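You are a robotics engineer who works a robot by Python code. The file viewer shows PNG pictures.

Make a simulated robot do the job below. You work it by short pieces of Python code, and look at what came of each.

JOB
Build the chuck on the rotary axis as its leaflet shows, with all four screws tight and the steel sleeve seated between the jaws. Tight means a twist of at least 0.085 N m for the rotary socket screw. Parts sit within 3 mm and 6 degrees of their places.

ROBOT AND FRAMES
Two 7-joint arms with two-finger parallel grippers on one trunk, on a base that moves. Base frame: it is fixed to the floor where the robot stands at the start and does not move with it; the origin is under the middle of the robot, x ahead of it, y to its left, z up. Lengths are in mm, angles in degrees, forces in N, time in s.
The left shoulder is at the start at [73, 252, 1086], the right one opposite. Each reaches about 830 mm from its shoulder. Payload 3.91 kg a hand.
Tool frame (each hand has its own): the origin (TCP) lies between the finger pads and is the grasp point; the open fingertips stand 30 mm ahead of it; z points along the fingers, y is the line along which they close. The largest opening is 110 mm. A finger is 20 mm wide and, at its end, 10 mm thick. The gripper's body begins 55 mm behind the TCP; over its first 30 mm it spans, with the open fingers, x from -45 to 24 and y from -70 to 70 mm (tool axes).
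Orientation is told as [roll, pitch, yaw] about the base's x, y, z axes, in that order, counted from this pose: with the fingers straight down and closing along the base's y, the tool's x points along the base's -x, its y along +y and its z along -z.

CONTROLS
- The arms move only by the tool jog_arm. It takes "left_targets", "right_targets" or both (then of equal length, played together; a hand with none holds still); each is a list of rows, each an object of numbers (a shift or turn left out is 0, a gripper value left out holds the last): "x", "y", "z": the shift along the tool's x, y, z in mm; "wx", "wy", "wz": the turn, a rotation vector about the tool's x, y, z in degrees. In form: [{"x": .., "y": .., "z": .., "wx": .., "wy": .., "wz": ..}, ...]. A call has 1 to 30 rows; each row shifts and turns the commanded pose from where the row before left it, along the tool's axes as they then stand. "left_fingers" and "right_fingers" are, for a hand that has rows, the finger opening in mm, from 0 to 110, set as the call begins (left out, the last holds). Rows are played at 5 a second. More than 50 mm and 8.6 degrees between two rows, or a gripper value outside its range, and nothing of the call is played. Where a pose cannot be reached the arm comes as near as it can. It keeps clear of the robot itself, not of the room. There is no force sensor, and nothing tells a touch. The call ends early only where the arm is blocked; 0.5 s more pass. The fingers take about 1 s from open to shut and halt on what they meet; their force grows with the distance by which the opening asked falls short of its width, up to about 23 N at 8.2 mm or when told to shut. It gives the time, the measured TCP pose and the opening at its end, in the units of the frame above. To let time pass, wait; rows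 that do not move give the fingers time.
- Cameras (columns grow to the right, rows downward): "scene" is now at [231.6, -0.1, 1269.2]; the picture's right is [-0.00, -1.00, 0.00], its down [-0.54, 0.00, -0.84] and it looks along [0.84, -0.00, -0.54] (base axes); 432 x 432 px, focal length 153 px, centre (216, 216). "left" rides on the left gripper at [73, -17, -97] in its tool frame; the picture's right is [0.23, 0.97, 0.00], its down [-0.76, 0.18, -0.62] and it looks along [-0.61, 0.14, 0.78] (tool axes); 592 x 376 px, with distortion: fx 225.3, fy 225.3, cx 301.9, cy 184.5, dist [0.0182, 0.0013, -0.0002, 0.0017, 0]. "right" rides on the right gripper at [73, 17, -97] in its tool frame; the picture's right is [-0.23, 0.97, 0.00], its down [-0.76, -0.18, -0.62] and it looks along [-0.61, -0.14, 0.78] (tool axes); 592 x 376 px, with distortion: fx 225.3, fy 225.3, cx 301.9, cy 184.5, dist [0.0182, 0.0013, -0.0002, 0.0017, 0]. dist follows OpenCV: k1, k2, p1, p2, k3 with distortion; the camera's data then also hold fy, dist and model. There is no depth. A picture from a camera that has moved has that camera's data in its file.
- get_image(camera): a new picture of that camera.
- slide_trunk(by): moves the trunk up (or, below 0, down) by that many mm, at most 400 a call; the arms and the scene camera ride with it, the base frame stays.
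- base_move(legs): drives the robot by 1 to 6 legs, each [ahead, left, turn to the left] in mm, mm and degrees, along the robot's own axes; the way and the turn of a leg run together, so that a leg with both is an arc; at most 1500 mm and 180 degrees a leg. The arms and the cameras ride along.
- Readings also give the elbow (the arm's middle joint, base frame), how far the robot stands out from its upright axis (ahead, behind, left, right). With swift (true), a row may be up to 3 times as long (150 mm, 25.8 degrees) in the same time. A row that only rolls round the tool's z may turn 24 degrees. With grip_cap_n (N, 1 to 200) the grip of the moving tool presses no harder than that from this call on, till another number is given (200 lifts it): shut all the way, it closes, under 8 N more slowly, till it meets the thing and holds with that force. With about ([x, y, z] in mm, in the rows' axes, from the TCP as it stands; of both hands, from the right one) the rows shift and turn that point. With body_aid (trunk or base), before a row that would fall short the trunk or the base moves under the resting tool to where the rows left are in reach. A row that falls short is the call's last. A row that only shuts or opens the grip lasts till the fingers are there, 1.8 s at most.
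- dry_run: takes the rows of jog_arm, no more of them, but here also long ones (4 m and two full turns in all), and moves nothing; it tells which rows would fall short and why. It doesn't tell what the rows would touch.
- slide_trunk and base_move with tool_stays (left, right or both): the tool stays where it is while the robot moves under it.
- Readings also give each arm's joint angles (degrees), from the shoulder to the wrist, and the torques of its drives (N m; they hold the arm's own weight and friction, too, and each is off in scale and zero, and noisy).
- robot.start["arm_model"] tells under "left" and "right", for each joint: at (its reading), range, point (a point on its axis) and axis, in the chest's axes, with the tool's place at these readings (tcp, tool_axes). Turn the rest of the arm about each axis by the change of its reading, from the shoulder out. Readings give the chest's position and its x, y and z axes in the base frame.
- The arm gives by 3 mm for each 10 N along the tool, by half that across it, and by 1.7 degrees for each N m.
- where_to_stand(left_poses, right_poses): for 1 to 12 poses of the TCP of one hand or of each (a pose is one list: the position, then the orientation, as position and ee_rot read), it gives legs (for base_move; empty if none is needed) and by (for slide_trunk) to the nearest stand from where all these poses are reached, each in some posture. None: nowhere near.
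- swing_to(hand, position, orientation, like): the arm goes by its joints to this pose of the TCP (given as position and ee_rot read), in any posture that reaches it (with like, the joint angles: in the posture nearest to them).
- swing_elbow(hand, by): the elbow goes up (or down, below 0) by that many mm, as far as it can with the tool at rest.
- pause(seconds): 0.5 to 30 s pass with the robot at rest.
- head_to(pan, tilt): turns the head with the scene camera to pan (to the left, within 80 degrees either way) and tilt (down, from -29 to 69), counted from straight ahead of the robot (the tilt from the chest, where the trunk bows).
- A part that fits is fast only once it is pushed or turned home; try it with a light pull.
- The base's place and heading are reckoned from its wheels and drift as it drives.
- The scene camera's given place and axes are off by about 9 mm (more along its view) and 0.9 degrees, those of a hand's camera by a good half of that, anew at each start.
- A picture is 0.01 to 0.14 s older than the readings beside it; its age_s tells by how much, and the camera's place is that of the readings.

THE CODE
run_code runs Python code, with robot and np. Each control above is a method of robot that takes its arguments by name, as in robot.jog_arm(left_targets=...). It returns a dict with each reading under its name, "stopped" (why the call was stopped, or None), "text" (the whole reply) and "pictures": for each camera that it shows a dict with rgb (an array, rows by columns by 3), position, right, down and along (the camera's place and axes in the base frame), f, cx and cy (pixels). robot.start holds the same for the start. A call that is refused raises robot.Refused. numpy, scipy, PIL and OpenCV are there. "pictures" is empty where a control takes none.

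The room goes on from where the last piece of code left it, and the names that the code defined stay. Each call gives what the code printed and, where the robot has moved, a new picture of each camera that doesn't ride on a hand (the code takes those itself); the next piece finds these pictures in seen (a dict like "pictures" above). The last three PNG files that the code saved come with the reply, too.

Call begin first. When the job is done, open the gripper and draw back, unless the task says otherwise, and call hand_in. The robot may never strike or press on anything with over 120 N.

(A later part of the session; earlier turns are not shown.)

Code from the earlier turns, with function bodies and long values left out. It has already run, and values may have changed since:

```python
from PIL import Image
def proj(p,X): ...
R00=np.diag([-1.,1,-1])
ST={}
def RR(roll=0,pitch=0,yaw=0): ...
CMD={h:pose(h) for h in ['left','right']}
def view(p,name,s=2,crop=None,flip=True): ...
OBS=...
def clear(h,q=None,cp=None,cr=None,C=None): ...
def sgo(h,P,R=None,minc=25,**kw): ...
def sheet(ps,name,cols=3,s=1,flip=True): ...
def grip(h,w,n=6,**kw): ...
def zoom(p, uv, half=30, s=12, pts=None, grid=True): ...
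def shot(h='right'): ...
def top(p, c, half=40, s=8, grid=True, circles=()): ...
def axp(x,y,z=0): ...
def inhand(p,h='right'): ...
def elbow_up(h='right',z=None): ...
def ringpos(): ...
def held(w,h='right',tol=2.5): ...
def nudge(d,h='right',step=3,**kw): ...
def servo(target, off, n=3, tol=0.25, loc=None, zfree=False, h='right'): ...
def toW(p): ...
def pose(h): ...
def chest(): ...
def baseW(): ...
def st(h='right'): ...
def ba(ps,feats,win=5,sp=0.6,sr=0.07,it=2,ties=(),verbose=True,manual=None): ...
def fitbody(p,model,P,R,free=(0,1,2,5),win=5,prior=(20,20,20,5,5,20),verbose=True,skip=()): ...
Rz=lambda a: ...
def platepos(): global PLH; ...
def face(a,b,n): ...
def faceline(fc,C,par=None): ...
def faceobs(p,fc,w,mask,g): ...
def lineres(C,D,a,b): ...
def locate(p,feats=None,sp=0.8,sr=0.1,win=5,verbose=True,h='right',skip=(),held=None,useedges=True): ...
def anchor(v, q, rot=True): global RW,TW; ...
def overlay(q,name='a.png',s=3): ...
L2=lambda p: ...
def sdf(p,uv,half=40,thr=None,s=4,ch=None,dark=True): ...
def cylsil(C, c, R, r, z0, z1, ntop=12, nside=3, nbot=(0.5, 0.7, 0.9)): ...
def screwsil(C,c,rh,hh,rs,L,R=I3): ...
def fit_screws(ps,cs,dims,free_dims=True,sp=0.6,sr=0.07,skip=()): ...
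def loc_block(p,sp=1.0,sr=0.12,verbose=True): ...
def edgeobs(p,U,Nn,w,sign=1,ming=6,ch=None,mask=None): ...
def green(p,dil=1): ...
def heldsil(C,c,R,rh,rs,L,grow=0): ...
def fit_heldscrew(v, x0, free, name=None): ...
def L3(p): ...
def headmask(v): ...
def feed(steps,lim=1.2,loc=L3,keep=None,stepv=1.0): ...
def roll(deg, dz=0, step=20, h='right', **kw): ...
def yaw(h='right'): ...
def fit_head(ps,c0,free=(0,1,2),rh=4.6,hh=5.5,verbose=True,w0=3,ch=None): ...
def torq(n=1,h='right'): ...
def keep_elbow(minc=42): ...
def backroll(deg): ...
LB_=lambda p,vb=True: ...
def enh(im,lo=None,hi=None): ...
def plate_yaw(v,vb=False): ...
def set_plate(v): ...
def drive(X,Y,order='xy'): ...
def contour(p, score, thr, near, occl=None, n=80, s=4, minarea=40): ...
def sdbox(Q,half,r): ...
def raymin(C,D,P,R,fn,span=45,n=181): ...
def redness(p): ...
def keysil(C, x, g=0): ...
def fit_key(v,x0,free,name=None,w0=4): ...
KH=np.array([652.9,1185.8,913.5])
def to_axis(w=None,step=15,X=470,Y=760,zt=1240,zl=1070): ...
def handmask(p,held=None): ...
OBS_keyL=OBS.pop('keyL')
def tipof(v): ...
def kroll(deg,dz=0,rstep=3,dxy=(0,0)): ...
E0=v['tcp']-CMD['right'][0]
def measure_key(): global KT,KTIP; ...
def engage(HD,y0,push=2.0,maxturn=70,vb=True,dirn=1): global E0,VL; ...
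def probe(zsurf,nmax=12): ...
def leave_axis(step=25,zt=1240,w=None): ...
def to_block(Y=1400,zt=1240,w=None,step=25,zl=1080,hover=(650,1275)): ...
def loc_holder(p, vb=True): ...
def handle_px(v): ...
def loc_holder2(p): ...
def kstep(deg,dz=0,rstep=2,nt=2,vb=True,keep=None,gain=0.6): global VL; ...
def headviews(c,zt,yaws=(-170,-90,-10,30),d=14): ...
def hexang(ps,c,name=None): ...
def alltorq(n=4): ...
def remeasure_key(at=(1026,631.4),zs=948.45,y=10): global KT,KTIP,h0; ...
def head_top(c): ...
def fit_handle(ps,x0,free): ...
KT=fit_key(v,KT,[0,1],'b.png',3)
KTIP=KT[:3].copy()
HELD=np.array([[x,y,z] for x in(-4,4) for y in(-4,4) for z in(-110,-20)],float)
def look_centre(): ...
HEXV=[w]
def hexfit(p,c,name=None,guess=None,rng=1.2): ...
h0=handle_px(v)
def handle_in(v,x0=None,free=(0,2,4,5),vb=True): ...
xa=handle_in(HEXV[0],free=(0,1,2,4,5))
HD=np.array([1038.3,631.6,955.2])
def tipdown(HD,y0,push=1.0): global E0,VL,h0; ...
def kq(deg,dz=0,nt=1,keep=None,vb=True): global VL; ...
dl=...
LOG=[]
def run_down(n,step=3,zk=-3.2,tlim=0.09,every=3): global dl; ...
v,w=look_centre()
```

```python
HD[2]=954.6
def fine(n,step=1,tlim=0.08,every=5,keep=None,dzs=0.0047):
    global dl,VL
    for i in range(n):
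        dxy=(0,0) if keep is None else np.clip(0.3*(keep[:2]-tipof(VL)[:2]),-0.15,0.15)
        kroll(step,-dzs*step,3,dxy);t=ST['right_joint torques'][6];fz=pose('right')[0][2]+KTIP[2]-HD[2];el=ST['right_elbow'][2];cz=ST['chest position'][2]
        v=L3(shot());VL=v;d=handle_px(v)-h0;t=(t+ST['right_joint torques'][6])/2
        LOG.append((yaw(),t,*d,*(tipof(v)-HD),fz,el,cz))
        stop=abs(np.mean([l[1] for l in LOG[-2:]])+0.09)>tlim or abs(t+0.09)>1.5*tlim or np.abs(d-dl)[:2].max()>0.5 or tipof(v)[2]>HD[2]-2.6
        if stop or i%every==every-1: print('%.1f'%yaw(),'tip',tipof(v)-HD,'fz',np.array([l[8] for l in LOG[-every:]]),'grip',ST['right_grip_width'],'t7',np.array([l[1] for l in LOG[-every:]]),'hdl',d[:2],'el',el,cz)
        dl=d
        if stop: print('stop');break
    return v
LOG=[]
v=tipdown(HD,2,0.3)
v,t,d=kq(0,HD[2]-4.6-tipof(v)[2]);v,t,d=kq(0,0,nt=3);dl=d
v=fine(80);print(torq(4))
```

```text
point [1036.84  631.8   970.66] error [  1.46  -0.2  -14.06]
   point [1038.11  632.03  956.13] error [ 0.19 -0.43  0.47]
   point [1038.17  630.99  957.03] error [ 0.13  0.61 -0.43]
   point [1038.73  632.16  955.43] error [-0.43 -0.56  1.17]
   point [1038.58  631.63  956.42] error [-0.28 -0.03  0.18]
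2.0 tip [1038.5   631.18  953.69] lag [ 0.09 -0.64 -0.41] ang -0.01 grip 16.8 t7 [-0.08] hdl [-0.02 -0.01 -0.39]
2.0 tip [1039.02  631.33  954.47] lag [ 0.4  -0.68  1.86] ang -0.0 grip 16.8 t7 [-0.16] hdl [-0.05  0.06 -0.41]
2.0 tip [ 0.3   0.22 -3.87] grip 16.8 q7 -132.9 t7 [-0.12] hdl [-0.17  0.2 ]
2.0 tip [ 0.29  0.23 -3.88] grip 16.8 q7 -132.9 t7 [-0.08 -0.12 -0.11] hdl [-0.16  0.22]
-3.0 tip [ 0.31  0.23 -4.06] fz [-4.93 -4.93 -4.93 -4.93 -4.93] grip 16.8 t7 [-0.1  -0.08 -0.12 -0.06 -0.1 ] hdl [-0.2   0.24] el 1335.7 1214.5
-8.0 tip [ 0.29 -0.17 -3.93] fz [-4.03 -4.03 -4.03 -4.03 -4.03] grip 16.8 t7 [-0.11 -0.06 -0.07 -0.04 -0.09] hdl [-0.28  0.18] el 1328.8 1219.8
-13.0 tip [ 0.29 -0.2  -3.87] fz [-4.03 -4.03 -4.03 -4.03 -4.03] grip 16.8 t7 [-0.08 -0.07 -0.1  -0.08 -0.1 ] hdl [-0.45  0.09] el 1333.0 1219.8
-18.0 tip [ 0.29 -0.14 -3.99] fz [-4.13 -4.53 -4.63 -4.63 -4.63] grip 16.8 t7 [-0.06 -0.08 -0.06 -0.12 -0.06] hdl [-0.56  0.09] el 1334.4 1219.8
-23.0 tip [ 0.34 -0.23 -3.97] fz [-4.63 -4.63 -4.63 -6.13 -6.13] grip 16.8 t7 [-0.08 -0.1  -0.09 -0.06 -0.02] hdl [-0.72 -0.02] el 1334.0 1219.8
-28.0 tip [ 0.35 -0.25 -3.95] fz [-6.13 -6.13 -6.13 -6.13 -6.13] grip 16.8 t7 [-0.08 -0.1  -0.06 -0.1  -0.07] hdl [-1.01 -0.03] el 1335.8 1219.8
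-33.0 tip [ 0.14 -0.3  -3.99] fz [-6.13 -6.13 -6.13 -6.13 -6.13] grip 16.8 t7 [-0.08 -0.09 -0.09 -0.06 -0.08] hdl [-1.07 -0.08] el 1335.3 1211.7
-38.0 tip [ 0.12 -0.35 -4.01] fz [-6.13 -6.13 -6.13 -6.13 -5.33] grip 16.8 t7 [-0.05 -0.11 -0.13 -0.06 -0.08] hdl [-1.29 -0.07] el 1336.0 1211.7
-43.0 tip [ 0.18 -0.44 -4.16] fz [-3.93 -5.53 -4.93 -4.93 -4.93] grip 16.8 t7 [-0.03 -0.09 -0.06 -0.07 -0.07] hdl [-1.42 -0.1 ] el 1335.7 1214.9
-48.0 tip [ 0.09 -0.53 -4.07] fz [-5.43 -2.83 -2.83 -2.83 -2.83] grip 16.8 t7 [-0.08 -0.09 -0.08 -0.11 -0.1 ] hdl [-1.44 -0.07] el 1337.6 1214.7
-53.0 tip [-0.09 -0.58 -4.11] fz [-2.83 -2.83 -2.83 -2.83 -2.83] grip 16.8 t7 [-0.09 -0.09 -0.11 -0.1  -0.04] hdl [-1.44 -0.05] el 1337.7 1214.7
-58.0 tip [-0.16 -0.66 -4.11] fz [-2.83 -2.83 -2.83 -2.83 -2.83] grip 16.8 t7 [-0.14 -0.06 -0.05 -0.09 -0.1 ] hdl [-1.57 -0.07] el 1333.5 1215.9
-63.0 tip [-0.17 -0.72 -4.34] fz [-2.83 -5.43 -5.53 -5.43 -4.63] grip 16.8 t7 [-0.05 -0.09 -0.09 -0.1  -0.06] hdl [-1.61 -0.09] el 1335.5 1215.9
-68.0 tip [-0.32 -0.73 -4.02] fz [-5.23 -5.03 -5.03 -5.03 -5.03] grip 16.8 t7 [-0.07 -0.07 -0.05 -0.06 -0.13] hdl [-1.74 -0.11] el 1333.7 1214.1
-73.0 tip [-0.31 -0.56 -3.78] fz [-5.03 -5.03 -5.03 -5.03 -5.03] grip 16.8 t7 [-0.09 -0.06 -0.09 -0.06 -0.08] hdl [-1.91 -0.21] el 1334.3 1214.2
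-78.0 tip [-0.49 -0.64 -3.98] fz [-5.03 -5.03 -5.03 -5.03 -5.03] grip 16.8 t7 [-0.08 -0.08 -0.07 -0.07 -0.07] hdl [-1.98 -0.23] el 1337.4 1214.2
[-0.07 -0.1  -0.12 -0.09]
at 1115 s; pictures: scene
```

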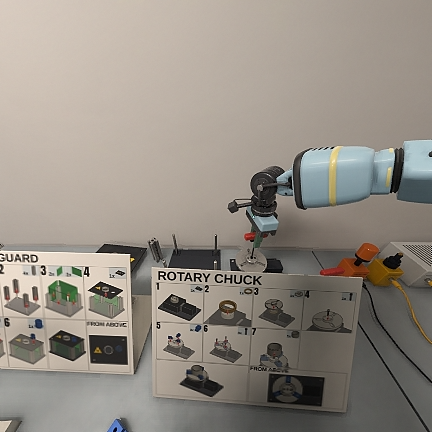

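```python
def handle_px(v):
    im=np.array(v['rgb'],float);c=(im[...,0]-im[...,1])/(im[...,0]+im[...,1]+12)
    w=np.clip((c-0.12)/0.12,0,1)[80:165,240:320];yy,xx=np.mgrid[80:165,240:320]
    return np.array([(w*xx).sum()/w.sum(),(w*yy).sum()/w.sum(),w.sum()/100])
print([handle_px(p) for p in HEXV]);h0=handle_px(VL);print(h0);dl=np.zeros(3)
v=fine(80,keep=HD);print(torq(4));view(v,'a.png',2)
```

```text
[array([277.61, 127.  ,  33.32]), array([276.53, 128.55,  33.37]), array([276.6 , 128.58,  33.12]), array([276.6 , 128.58,  33.11]), array([275.93, 129.32,  33.27])]
[274.8  129.43  32.47]
-83.0 tip [-0.46 -0.73 -4.27] fz [-5.03 -5.03 -5.23 -5.23 -5.23] grip 16.8 t7 [-0.03 -0.07 -0.08 -0.07 -0.09] hdl [-0.06  0.12] el 1334.9 1213.5
-88.0 tip [-0.03 -0.65 -4.64] fz [-5.83 -5.83 -4.53 -4.53 -4.53] grip 16.8 t7 [-0.1  -0.09 -0.09 -0.08 -0.08] hdl [-0.04  0.22] el 1335.5 1213.4
-93.0 tip [-0.03 -0.56 -4.54] fz [-4.13 -4.93 -4.93 -5.63 -5.63] grip 16.8 t7 [-0.08 -0.06 -0.04 -0.07 -0.09] hdl [-0.11  0.22] el 1334.1 1213.5
-98.0 tip [ 0.07  0.65 -5.03] fz [-5.63 -5.63 -5.83 -5.93 -5.63] grip 17.2 t7 [-0.08 -0.09 -0.09 -0.07 -0.06] hdl [-0.   0.5] el 1331.4 1213.7
-103.0 tip [-0.2   0.54 -5.18] fz [-5.63 -5.63 -5.63 -5.13 -5.13] grip 17.2 t7 [-0.08 -0.08 -0.06 -0.1  -0.08] hdl [0.01 0.59] el 1331.9 1213.7
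-108.0 tip [-0.48  0.25 -6.53] fz [-5.13 -5.23 -5.43 -5.43 -5.43] grip 17.2 t7 [-0.1  -0.1  -0.09 -0.05 -0.06] hdl [-0.04  0.64] el 1335.0 1213.7
-113.0 tip [-0.22  0.02 -6.43] fz [-5.43 -5.43 -4.93 -4.93 -5.83] grip 17.2 t7 [-0.06 -0.05 -0.04 -0.06 -0.07] hdl [-0.07  0.68] el 1334.1 1213.7
-118.0 tip [ 1.18 -0.32 -4.12] fz [-5.43 -5.43 -5.43 -5.43 -5.43] grip 17.2 t7 [-0.1  -0.07 -0.06 -0.01 -0.09] hdl [0.11 0.78] el 1336.9 1213.7
-123.0 tip [ 0.86 -0.32 -4.85] fz [-5.43 -5.43 -4.53 -4.53 -4.53] grip 17.2 t7 [-0.1  -0.11 -0.05 -0.04 -0.03] hdl [0.12 0.84] el 1332.8 1216.2
-128.0 tip [ 0.49 -0.22 -5.18] fz [-4.53 -4.53 -4.53 -4.53 -4.53] grip 17.2 t7 [-0.01 -0.07 -0.03 -0.05 -0.05] hdl [0.19 0.93] el 1334.8 1216.1
-133.0 tip [ 0.29 -0.23 -5.44] fz [-4.53 -4.53 -4.53 -4.53 -4.53] grip 17.2 t7 [-0.04 -0.04 -0.03 -0.07 -0.01] hdl [0.2 1. ] el 1331.4 1213.5
-138.0 tip [ 0.17 -0.15 -5.48] fz [-4.53 -4.53 -4.53 -4.53 -4.53] grip 17.2 t7 [-0.02 -0.05 -0.04 -0.03 -0.01] hdl [0.2  1.06] el 1333.1 1213.5
-143.0 tip [-0.21  0.29 -5.31] fz [-4.63 -4.63 -4.63 -4.63 -5.43] grip 17.2 t7 [-0.01 -0.04 -0.02 -0.01 -0.03] hdl [0.28 1.2 ] el 1334.6 1213.5
-147.0 tip [-0.18  0.07 -5.25] fz [-5.43 -5.63 -5.63 -5.63 -5.63] grip 17.2 t7 [-0.03 -0.02 -0.07 -0.01  0.01] hdl [0.28 1.24] el 1330.5 1213.3
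stop
[ 0.01 -0.03 -0.03 -0.06]
at 1148 s; pictures: scene, a.png
```

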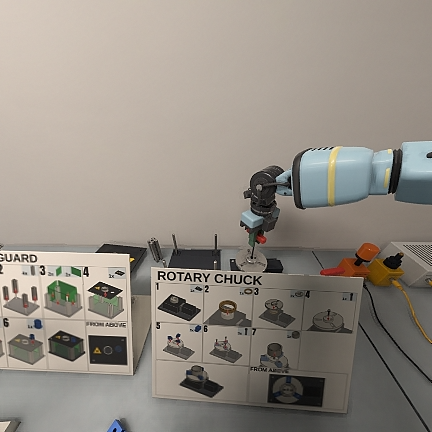

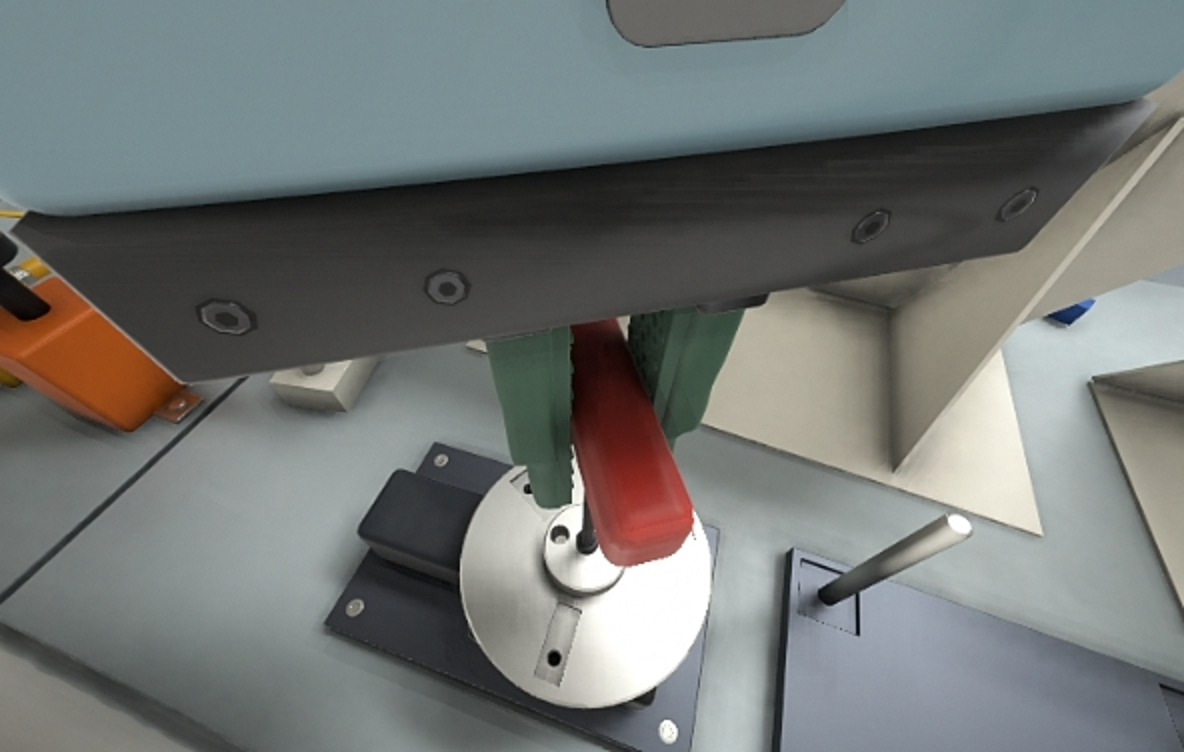

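```python
q=LB_(shot());print(plate_yaw(q,True))
for i in range(14):
    kroll(2,0,1);t=torq(4);v=L3(shot());d=handle_px(v)-h0
    print('%.0f'%yaw(),'t7 %.3f'%t.mean(),t,'grip',ST['right_grip_width'],'hdl',d[:2],'tip',tipof(v)-HD)
    if t.mean()>0.05 or np.abs(d-dl)[:2].max()>0.6: break
    dl=d
```

```text
locate ['fr', 'br', 'bl'] edges [10, 4, 11, 17, 13] corr [ 0.33  1.35  0.14 -0.11  0.   -0.12] sd [0.39 0.43 0.23] maxres 0.62 tcp [1039.19  632.92 1051.6 ] tcp-cmd [-1.97 -0.38  4.71]
body ['h1', 'L'] [1038.16  631.36  948.45] [  0.     0.   -87.41] res 0.34
(array([1038.16,  631.36,  948.45]), np.float64(0.7558547714070528))
-149 t7 -0.045 [-0.01 -0.06 -0.05 -0.06] grip 17.2 hdl [0.29 1.34] tip [-0.37  0.18 -5.16]
-151 t7 -0.045 [-0.04 -0.01 -0.05 -0.08] grip 17.2 hdl [0.29 1.45] tip [-0.3   0.17 -5.13]
-153 t7 -0.038 [ 0.   -0.05 -0.05 -0.05] grip 17.2 hdl [0.29 1.49] tip [-0.33 -0.01 -5.24]
-155 t7 -0.035 [-0.02 -0.02 -0.03 -0.07] grip 17.2 hdl [0.31 1.6 ] tip [-0.32 -0.03 -5.32]
-157 t7 -0.055 [-0.05 -0.08 -0.07 -0.02] grip 17.2 hdl [0.41 1.77] tip [-0.38 -0.02 -5.25]
-159 t7 -0.028 [-0.02 -0.01 -0.02 -0.06] grip 17.2 hdl [0.44 1.9 ] tip [-0.42  0.05 -5.27]
-161 t7 -0.035 [-0.01 -0.04 -0.04 -0.05] grip 17.2 hdl [0.43 1.96] tip [-0.51  0.05 -5.42]
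-163 t7 -0.028 [ 0.01 -0.03 -0.05 -0.04] grip 17.2 hdl [0.45 1.94] tip [-0.44  0.02 -5.26]
-165 t7 -0.020 [ 0.01  0.03 -0.03 -0.09] grip 17.2 hdl [0.47 2.08] tip [-0.52  0.09 -5.18]
-167 t7 -0.018 [ 0.02  0.   -0.05 -0.04] grip 17.2 hdl [0.46 2.15] tip [-0.51  0.04 -5.18]
-169 t7 -0.013 [ 0.01 -0.01 -0.03 -0.02] grip 17.2 hdl [0.46 2.25] tip [-0.55  0.14 -5.39]
-171 t7 -0.048 [-0.04 -0.03 -0.06 -0.06] grip 17.2 hdl [0.43 2.33] tip [-0.73  0.12 -5.24]
-173 t7 -0.030 [ 0.   -0.01 -0.05 -0.06] grip 17.2 hdl [0.44 2.46] tip [-0.76  0.23 -5.26]
-175 t7 -0.018 [ 0.05 -0.05 -0.03 -0.04] grip 17.2 hdl [0.43 2.47] tip [-0.74  0.18 -5.11]
at 1178 s; pictures: scene
```

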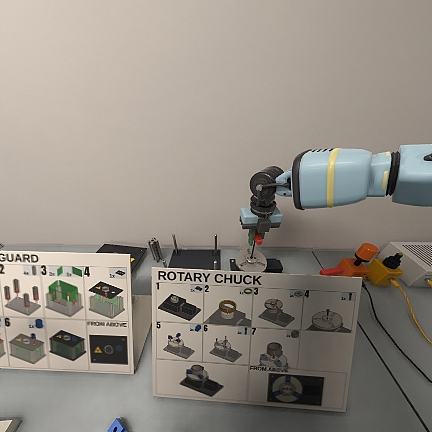

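```python
print(torq(6));kroll(-4,0,1);print(torq(8));kroll(1,0,1);print(torq(8))
v=L3(shot());print(v['tcp'],v['tcp']-CMD['right'][0],E0,handle_px(v)-h0);view(v,'a.png',2)
ims=[zoom(dict(p,rgb=np.array(p['rgb']).astype('u1')),(280,135),(45,55),7,grid=True) for p in (HEXV[-1],v)];sheet(ims,'b.png',2)
```

```text
[-0.04 -0.06 -0.07 -0.06 -0.04 -0.03]
[-0.16 -0.12 -0.1  -0.14 -0.1  -0.09 -0.09 -0.07]
[-0.07 -0.08 -0.07 -0.09 -0.09 -0.08 -0.06 -0.07]
[1038.69  632.45 1051.53] [-2.82 -0.01  4.64] [-1.02  0.39  2.67] [ 0.51  2.4  -1.63]
at 1189 s; pictures: scene, a.png, b.png
```

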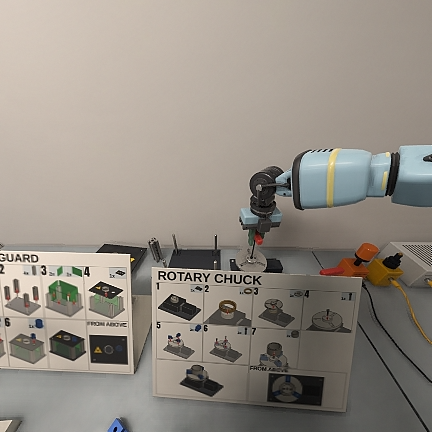

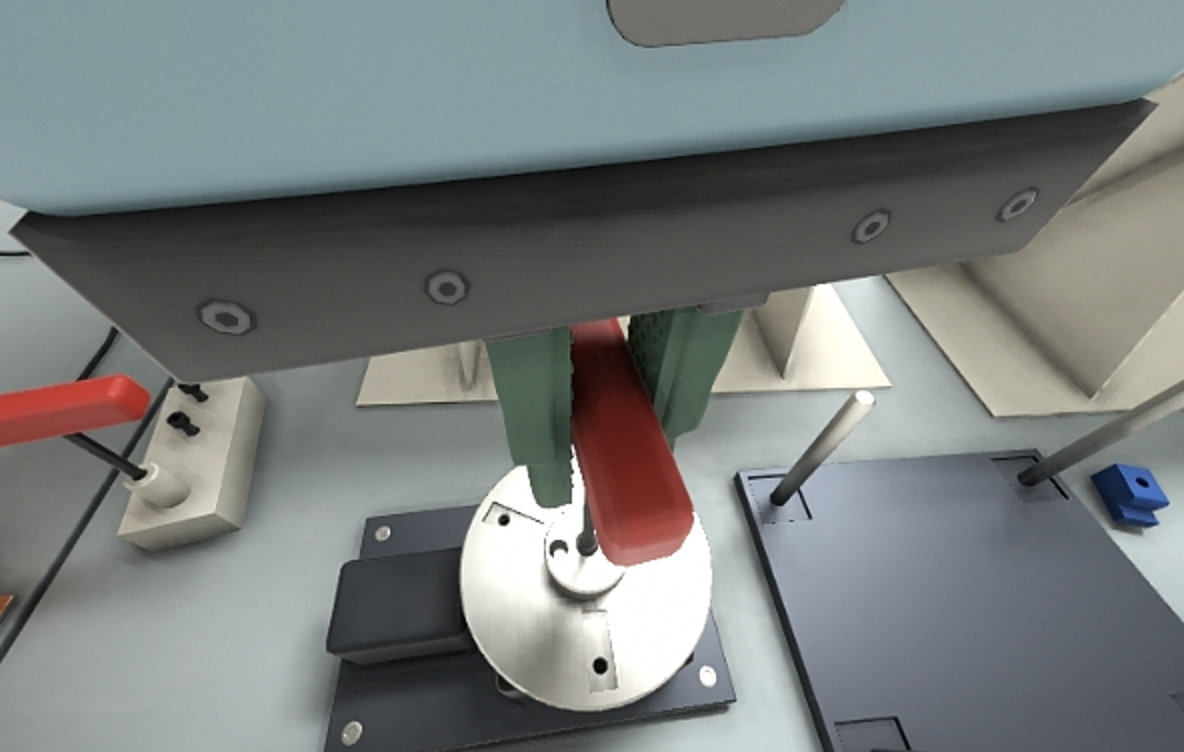

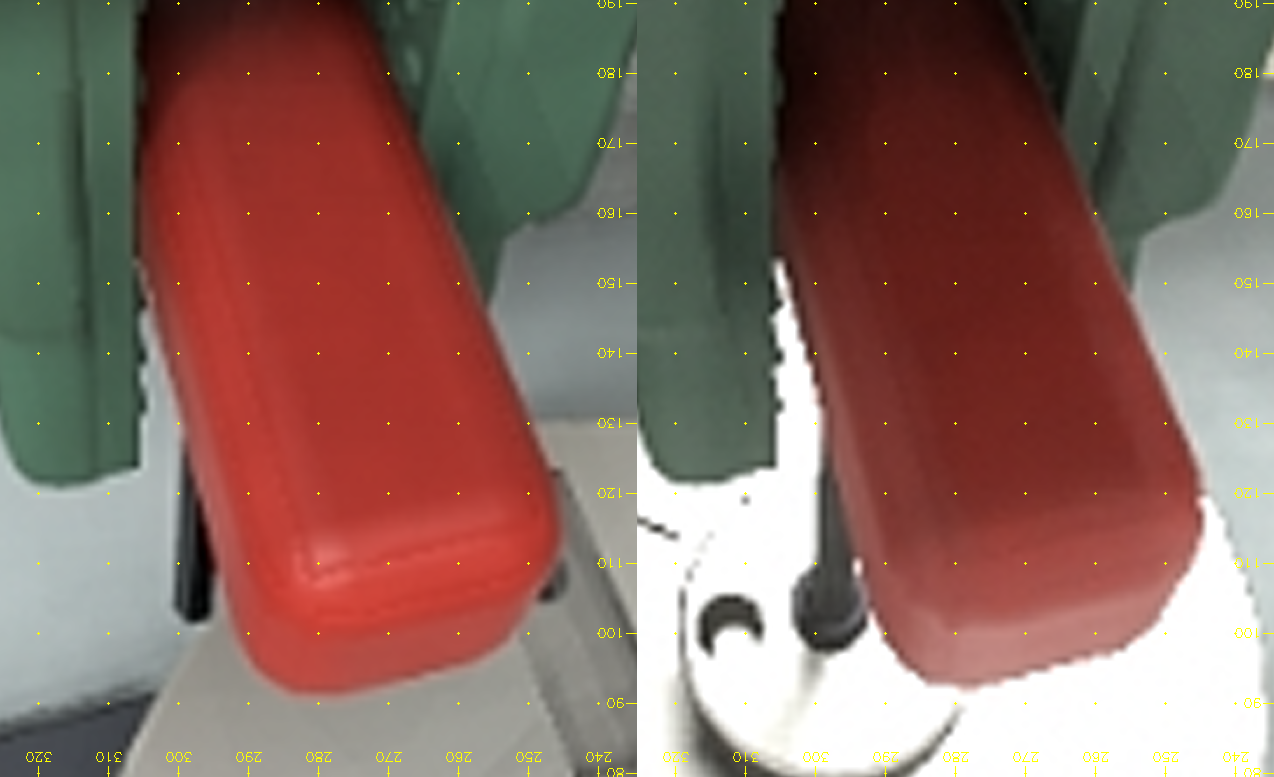

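```python
kroll(3,0,1);dl=handle_px(L3(shot()))-h0;TT=[]
for i in range(30):
    kroll(2,0,1);t=ST['right_joint torques'][6];v=L3(shot());t2=ST['right_joint torques'][6];d=handle_px(v)-h0;TT.append((t+t2)/2)
    print('%.0f'%yaw(),'t7',t,t2,'grip',ST['right_grip_width'],'hdl',d[:2],'tip',tipof(v)-HD,clear('right')[0])
    if np.mean(TT[-2:])>0.08 or TT[-1]>0.12 or np.abs(d-dl)[:2].max()>0.6: break
    dl=d
print(torq(8))
```

```text
-177 t7 0.0 0.0 grip 17.2 hdl [0.51 2.54] tip [-0.93  0.16 -5.24] (27, 'cam', 'wall')
-179 t7 0.04 0.04 grip 17.2 hdl [0.48 2.57] tip [-0.79  1.75 -5.95] (28, 'cam', 'wall')
179 t7 0.01 0.01 grip 17.2 hdl [0.47 2.58] tip [-0.59  1.97 -5.98] (29, 'cam', 'wall')
177 t7 0.02 0.02 grip 17.2 hdl [0.43 2.61] tip [-0.76  1.93 -6.  ] (29, 'cam', 'wall')
175 t7 0.06 0.06 grip 17.2 hdl [0.42 2.62] tip [-0.55  1.97 -6.03] (30, 'cam', 'wall')
173 t7 0.07 0.07 grip 17.2 hdl [0.41 2.6 ] tip [-0.4   2.18 -6.14] (31, 'cam', 'wall')
171 t7 0.03 0.03 grip 17.2 hdl [0.38 2.58] tip [-1.07  1.09 -6.04] (31, 'cam', 'wall')
169 t7 0.03 0.03 grip 17.2 hdl [0.34 2.5 ] tip [-0.39  1.87 -6.12] (32, 'cam', 'wall')
167 t7 0.02 0.02 grip 17.2 hdl [-0.14  1.  ] tip [-1.78  1.07 -6.27] (33, 'cam', 'wall')
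[ 0.02  0.02  0.03  0.01  0.   -0.02 -0.01  0.  ]
at 1199 s; pictures: scene
```

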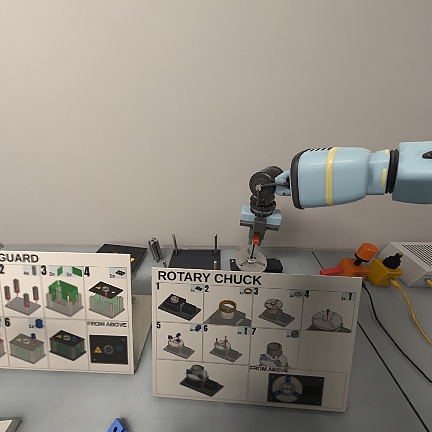

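```python
v0=L3(shot());dl=handle_px(v0)-h0;TT=[]
for i in range(14):
    kroll(2,0,1);t=torq(2);v=L3(shot());d=handle_px(v)-h0;TT.append(t.mean())
    print('%.0f'%yaw(),'t7',t,'grip',ST['right_grip_width'],'hdl',d[:2],'tip',tipof(v)-HD,clear('right')[0])
    if np.mean(TT[-2:])>0.085 or TT[-1]>0.12 or np.abs(d-dl)[:2].max()>1.0: break
    dl=d
print(torq(8))
ims=[zoom(dict(p,rgb=np.array(p['rgb']).astype('u1')),(280,135),(45,55),7,grid=True) for p in (v0,v)];sheet(ims,'b.png',2)
```

```text
165 t7 [0.06 0.03] grip 17.2 hdl [0.14 2.34] tip [-2.24  1.28 -6.31] (34, 'cam', 'wall')
163 t7 [0.06 0.03] grip 17.2 hdl [-0.3  2.4] tip [-2.78  1.59 -6.28] (35, 'cam', 'wall')
161 t7 [0.02 0.08] grip 17.2 hdl [-0.31  2.28] tip [-2.64  1.54 -6.21] (37, 'cam', 'wall')
159 t7 [0.09 0.02] grip 17.2 hdl [-0.35  2.21] tip [-1.97  1.25 -6.39] (38, 'cam', 'wall')
157 t7 [0.07 0.04] grip 17.2 hdl [-0.37  2.13] tip [-2.33  1.67 -6.21] (40, 'cam', 'wall')
155 t7 [ 0.05 -0.01] grip 17.2 hdl [-0.43  2.06] tip [-2.08  1.14 -6.2 ] (40, 'cam', 'wall')
153 t7 [0.05 0.  ] grip 17.2 hdl [-0.46  1.95] tip [-2.06  1.21 -6.1 ] (42, 'cam', 'wall')
151 t7 [0.08 0.03] grip 17.2 hdl [-0.49  1.91] tip [-1.94  1.16 -6.11] (44, 'cam', 'wall')
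149 t7 [0.08 0.06] grip 17.2 hdl [-0.47  1.94] tip [-1.77  1.21 -5.69] (44, 'cam', 'wall')
147 t7 [0.1  0.04] grip 17.2 hdl [-0.44  1.77] tip [-1.78  1.22 -5.95] (47, 'cam', 'wall')
145 t7 [0.06 0.1 ] grip 17.2 hdl [-0.46  1.73] tip [-1.66  1.33 -5.8 ] (48, 'cam', 'wall')
143 t7 [0.13 0.06] grip 17.2 hdl [-0.4   1.69] tip [-1.89  1.43 -6.54] (50, 'cam', 'wall')
[0.06 0.05 0.05 0.05 0.02 0.04 0.03 0.02]
at 1217 s; pictures: scene, b.png
```

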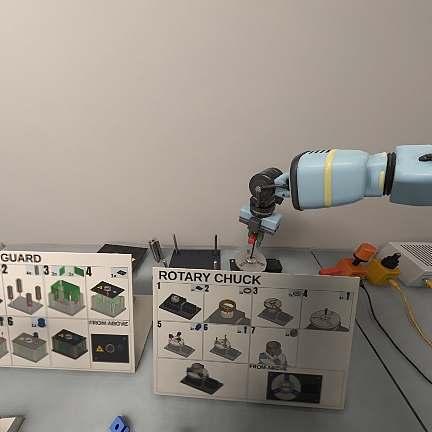

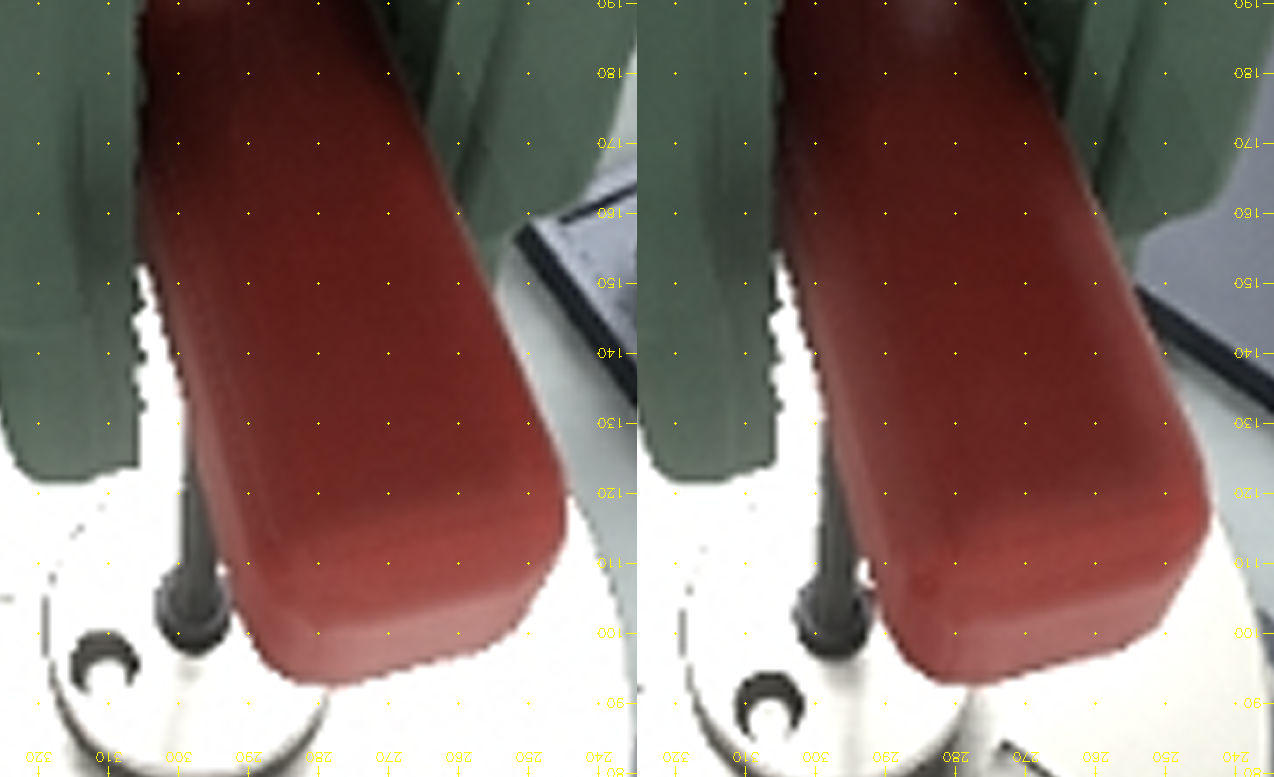

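```python
kroll(-3,0,1);v=L3(shot());print(v['tcp']-CMD['right'][0],tipof(v)-HD)
nudge([0,0,1.2]);nudge(np.r_[0.6*(HD-tipof(v))[:2],0]);v=L3(shot());print(v['tcp']-CMD['right'][0],tipof(v)-HD);print('unloaded',torq(8))
for i in range(6):
    kroll(1,0,1);t=torq(2);v=L3(shot());print('%.0f'%yaw(),'t7',t,'tip',tipof(v)-HD,v['tcp']-CMD['right'][0])
print(torq(6))
```

```text
[-2.37  1.23  4.09] [-1.75  1.39 -5.74]
[-2.94  1.61  2.74] [-1.75  1.31 -5.88]
unloaded [-0.08 -0.04 -0.08 -0.12 -0.09 -0.07 -0.12 -0.1 ]
145 t7 [-0.07 -0.06] tip [-1.72  1.23 -5.83] [-2.92  0.94  2.78]
144 t7 [-0.02 -0.05] tip [-1.8   1.09 -5.66] [-2.9   1.18  2.95]
143 t7 [0.06 0.03] tip [-1.92  1.34 -6.59] [-2.96  1.02  2.02]
142 t7 [0.09 0.06] tip [-1.77  1.38 -6.37] [-3.37  1.05  2.24]
141 t7 [0.08 0.  ] tip [-1.57  1.32 -6.11] [-2.52  1.85  2.5 ]
140 t7 [0.09 0.11] tip [-1.54  1.37 -6.04] [-2.91  1.74  2.58]
[0.11 0.07 0.1  0.06 0.05 0.02]
at 1230 s; pictures: scene
```

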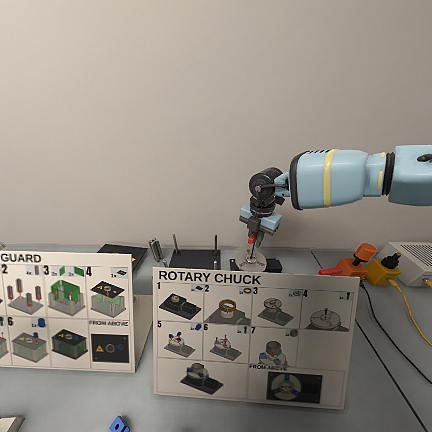

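```python
kroll(-3,0,1);nudge([0,0,6],step=1.5);nudge([0,0,12],step=3);held(17.1)
backroll(227);print(yaw());st()
remeasure_key();z=head_top(np.r_[HD[:2],953.8]);HD[2]=z
nudge([-10,0,30],step=10);q=LB_(shot());print(plate_yaw(q,True));view(q,'a.png',3)
```

```text
10.000000000000062
  elbow [ 805.63  475.3  1387.7 ] q [144.9, 8.3, -145.8, 78.9, -36.7, 60.5, -152.7] [(68, 'body', 'wall'), (69, 'wrist', 'wall'), (72, 'body', 'wall')]
   point [1026.5   632.68  964.13] error [ -0.5   -1.28 -12.68]
   point [1025.79  632.25  952.85] error [ 0.21 -0.85 -1.4 ]
STOPPED stopped in row 1 (right hand): the arm was blocked; the commanded pose is now the measured one
time_s: 1248.6
left_position: [1218.9, 670.0, 1197.2]
left_ee_rot: [-0.2, -14.6, -29.9]
left_grip_width: 109.9
left_joint angles: [102.5, 107.0, -47.6, 133.3, -69.2, 102.4, -149.2]
left_joint torques: [3.68, 1.89, 3.45, -1.02, -0.33, 0.16, 0.02]
left_elbow: [1032.2, 927.0, 1241.4]
right_position: [1179.8, 26.9, 1047.5]
right_ee_rot: [0.2, -0.2, -20.6]
right_grip_width: 17.0
right_joint angles: [133.4, 19.8, -125.5, 83.9, -61.4, 68.7, -138.1]
right_joint torques: [16.6, 0.18, 6.0, -2.7, -0.04, -0
Traceback (most recent call last):
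  File "code106", line 11, in remeasure_key
    KT[2]=probe(zs,16);nudge([-4,6,8]);v=L3(shot());KT=fit_key(v,KT,[0,1,3],None,4);KTIP=KT[:3].copy();h0=handle_px(v)
          ~~~~~^^^^^^^
  File "code95", line 8, in probe
    nudge([0,0,-0.8],step=0.8);zs.append(L3(shot())['tcp'][2])
    ~~~~~^^^^^^^^^^^^^^^^^^^^^
  File "code44", line 2, in nudge
    def nudge(d,h='right',step=3,**kw): return move(h,CMD[h][0]+np.array(d,float),step=step,quiet=True,**kw)
                                               ~~~~^^^^^^^^^^^^^^^^^^^^^^^^^^^^^^^^^^^^^^^^^^^^^^^^^^^^^^^^^
  File "code8", line 13, in move
    print(r['text'][:500]); sync(h); raise RuntimeError('move fell short')
                                     ^^^^^^^^^^^^^^^^^^^^^^^^^^^^^^^^^^^^^
RuntimeError: move fell short
at 1249 s; pictures: scene
```

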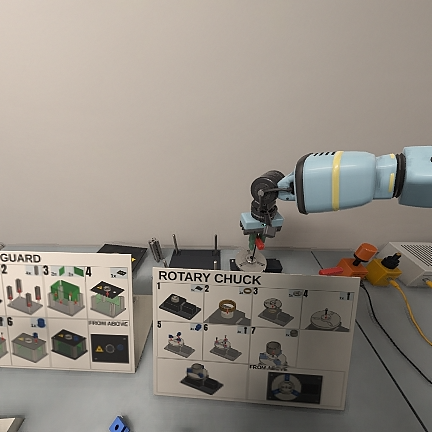

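```python
v1=L3(shot());print(v1['tcp'],tipof(v1),ST['right_joint torques'])
nudge([0,0,14],step=2);p=shot();q=LB_(p);v=locate(p,sp=1.5,sr=0.12,win=4);print(plate_yaw(q,True),handle_px(v),handle_px(HEXV[-1]))
sheet([v1,v],'a.png',2,s=1.6)
```

```text
[1022.88  631.47 1048.3 ] [1025.26  632.14  946.18] [16.6, 0.18, 6.0, -2.7, -0.04, -0.04, -0.13]
locate ['fl', 'fr', 'br'] edges [33, 9, 13, 11, 31, 27] corr [-0.12  0.19  0.23  0.03 -0.02 -0.02] sd [0.35 0.33 0.2 ] maxres 0.06 tcp [1022.78  631.81 1061.55] tcp-cmd [0.33 0.72 0.05]
locate ['fl', 'fr', 'br', 'S', 'h2', 'h3'] edges [33, 9, 13, 10, 31, 27] corr [-0.15  0.53  0.28 -0.05 -0.03 -0.04] sd [0.21 0.2  0.18] maxres 0.32 tcp [1022.75  632.15 1061.6 ] tcp-cmd [0.3  1.07 0.1 ]
body ['h2', 'h3', 'S'] [1038.1   631.19  948.45] [  0.     0.   -88.09] res 0.14
(array([1038.1 ,  631.19,  948.45]), np.float64(0.07595994180336182)) [274.69 130.58  33.39] [275.93 129.32  33.27]
at 1250 s; pictures: scene, a.png
```

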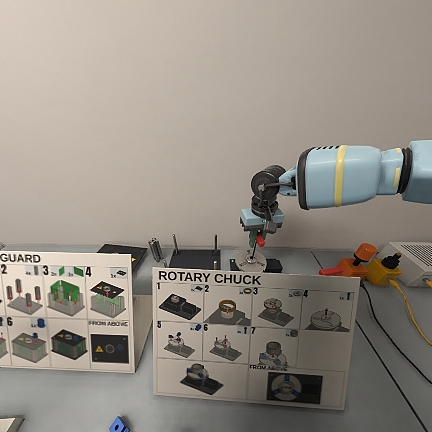

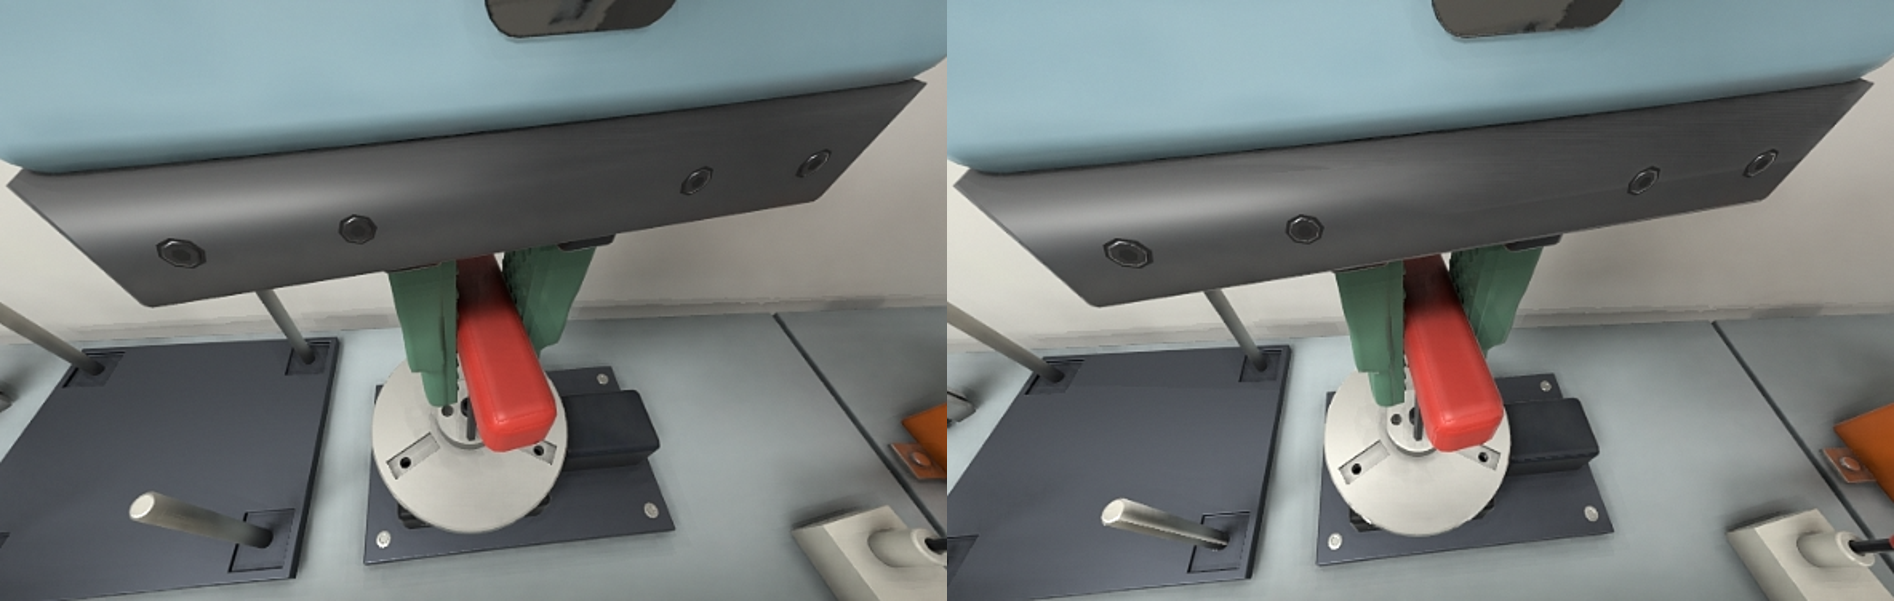

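```python
set_plate(q);KT[2]=-99.9;KT=fit_key(v,KT,[0,1,3],None,4);KTIP=KT[:3].copy()
def return_key():
    global KT,KTIP,HELD
    w=ST['right_grip_width']
    q=to_block(zt=1288,w=w,step=15,zl=1095,hover=(650,1215));held(w)
    sgo('right',KH+[0,0,25]-RR(0,0,3.7)@R00@KTIP,RR(0,0,3.7),step=10,quiet=True,minc=10)
    v=loc_holder2(shot());KT=fit_key(v,KT,[0,1,3],'b.png',3);KTIP=KT[:3].copy()
    v=servo(KH+[0,0,2],KTIP,5,loc=loc_holder2)
    o=feed([-3,-3,-6,-10,-10,-10,-4],lim=1.8,loc=loc_holder2,keep=KH-Rz(3.7)@[KTIP[0],KTIP[1],0],stepv=3)
    z=tipof(o[-1])[2];print('tip z',z);return o[-1]
v=return_key();view(v,'a.png',2)
```

```text
key [ -0.18  -0.4  -99.9   -5.44   0.     2.38] n 15 mad px 0.14
base [ 255.11 1408.06] 1.24
block [1, 2, 3] [0] corr [ 0.37 -1.54 -0.13 -0.03  0.03 -0.  ] mad 0.37 tcp [ 650.38 1212.19 1094.47]
block [1, 2, 3] [0] corr [ 0.11  0.09 -0.02 -0.03  0.03 -0.  ] mad 0.37 tcp [ 650.5  1212.29 1094.44]
anchored by [ 0.48 -1.44  0.  ] 0
key [ -0.25  -0.05 -99.9   -0.13   0.     2.38] n 21 mad px 0.04
   point [ 653.41 1185.21  939.54] error [ -0.51   0.59 -24.04]
   point [ 652.74 1184.96  914.87] error [0.16 0.84 0.63]
   point [ 652.42 1185.86  915.85] error [ 0.48 -0.06 -0.35]
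   point [ 652.55 1185.96  915.49] error [ 0.35 -0.16  0.01]
   point [ 652.51 1185.92  915.68] error [ 0.39 -0.12 -0.18]
tcp [ 653.24 1186.16 1011.27] lag [ 0.34  0.06 -1.23] grip 16.9 (157, 'body', 'leafB')
tcp [ 652.83 1186.24 1008.34] lag [-0.02  0.31 -1.16] grip 16.9 (156, 'body', 'leafB')
tcp [ 652.77 1186.02 1001.87] lag [-0.27  0.31 -1.63] grip 16.9 (153, 'body', 'leafB')
tcp [ 652.98 1186.23  992.33] lag [-0.29  0.62 -1.16] grip 16.9 (147, 'body', 'leafB')
tcp [ 652.87 1185.97  982.75] lag [-0.5   0.57 -0.75] grip 16.9 (142, 'body', 'leafB')
tcp [ 653.27 1186.03  972.85] lag [-0.27  0.69 -0.65] grip 16.9 (138, 'body', 'leafB')
tcp [ 653.34 1186.09  968.55] lag [-0.12  0.85 -0.95] grip 16.9 (136, 'body', 'leafB')
tip z 868.6506013915749
at 1279 s; pictures: scene, b.png, a.png
```

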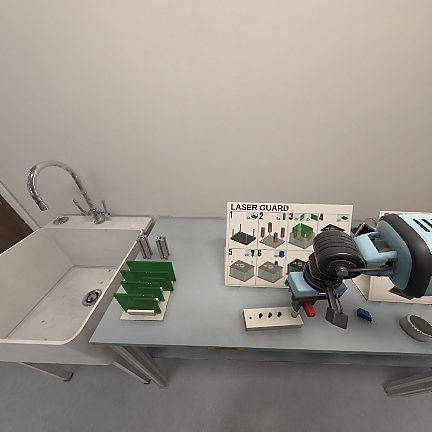

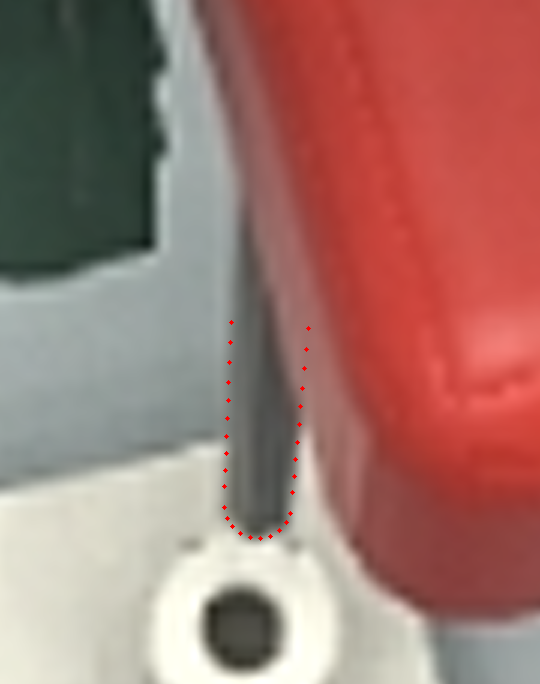

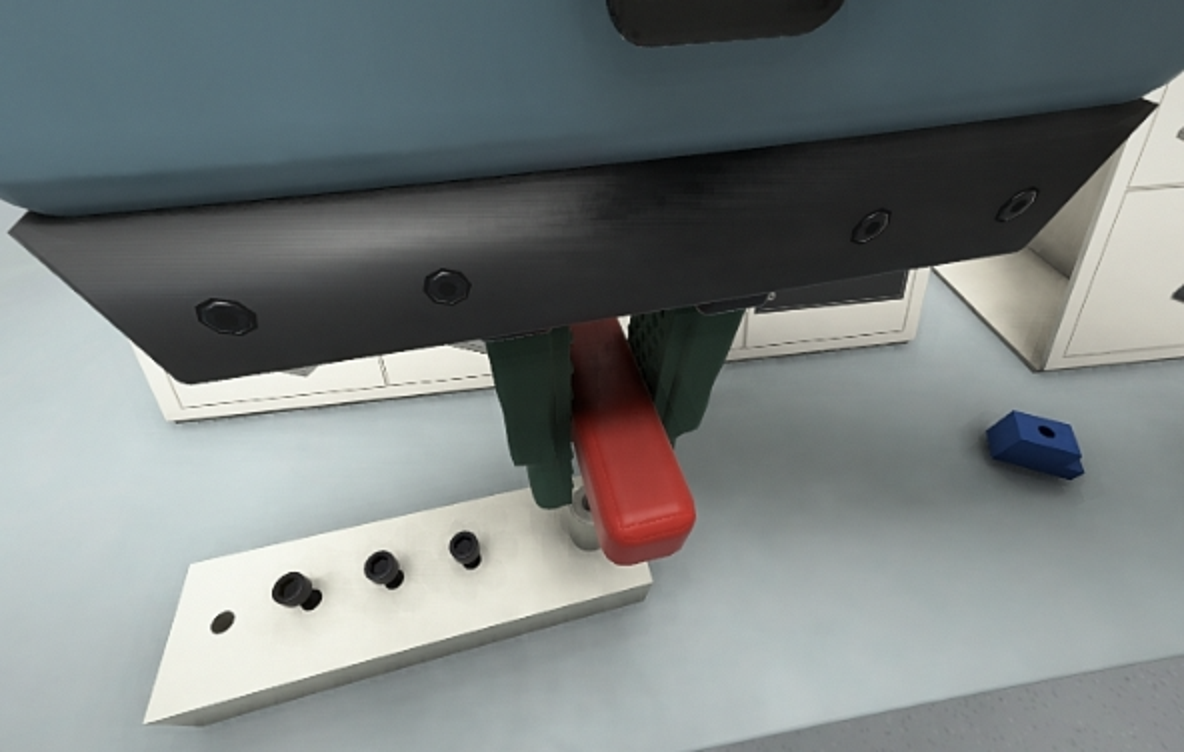

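```python
nudge([0,0,-2],step=2);print(grip('right',38));nudge([0,0,80],step=12);OBS['keyL']=OBS_keyL;HELD=None
v=loc_holder2(shot());view(v,'b.png',1.5)
sgo('right',[660,1200,1080],RR(0,0,0),quiet=True);drive(265,1150,'yx')
JA=np.array([665,966,875.]);VA=[]
for y in (0,-60,-120,-170,50):
    P=np.r_[JA[:2],940]+Rz(y)@[25,-10,0]
    try:
        sgo('right',P,RR(0,0,y),quiet=True,minc=20);VA.append(shot());print(y,VA[-1]['tcp'],clear('right')[0],ST['right_joint angles'][6])
    except RuntimeError as e: print(y,e)
sheet(VA,'a.png',3)
```

```text
38.0
base [ 263.88 1146.56] -0.06
0 [690.68 957.87 938.89] (63, 'body', 'leafA') -108.3
-60 [669.66 940.07 940.2 ] (58, 'body', 'leafA') -46.9
-120 [643.82 950.27 940.5 ] (84, 'body', 'leafA') 18.7
-170 [637.82 974.28 939.98] (82, 'cam', 'leafA') 72.5
right hand would fall short: row 15, 16, 17 (row 15: joint 6, 7 at its end (1 is at the shoulder); short by 1.0 mm and 5.0 degrees; another posture of the arm reaches the last pose; with body_aid the robot looks for a place from which the rows are in reach)
50 unreachable
at 1295 s; pictures: scene, b.png, a.png
```

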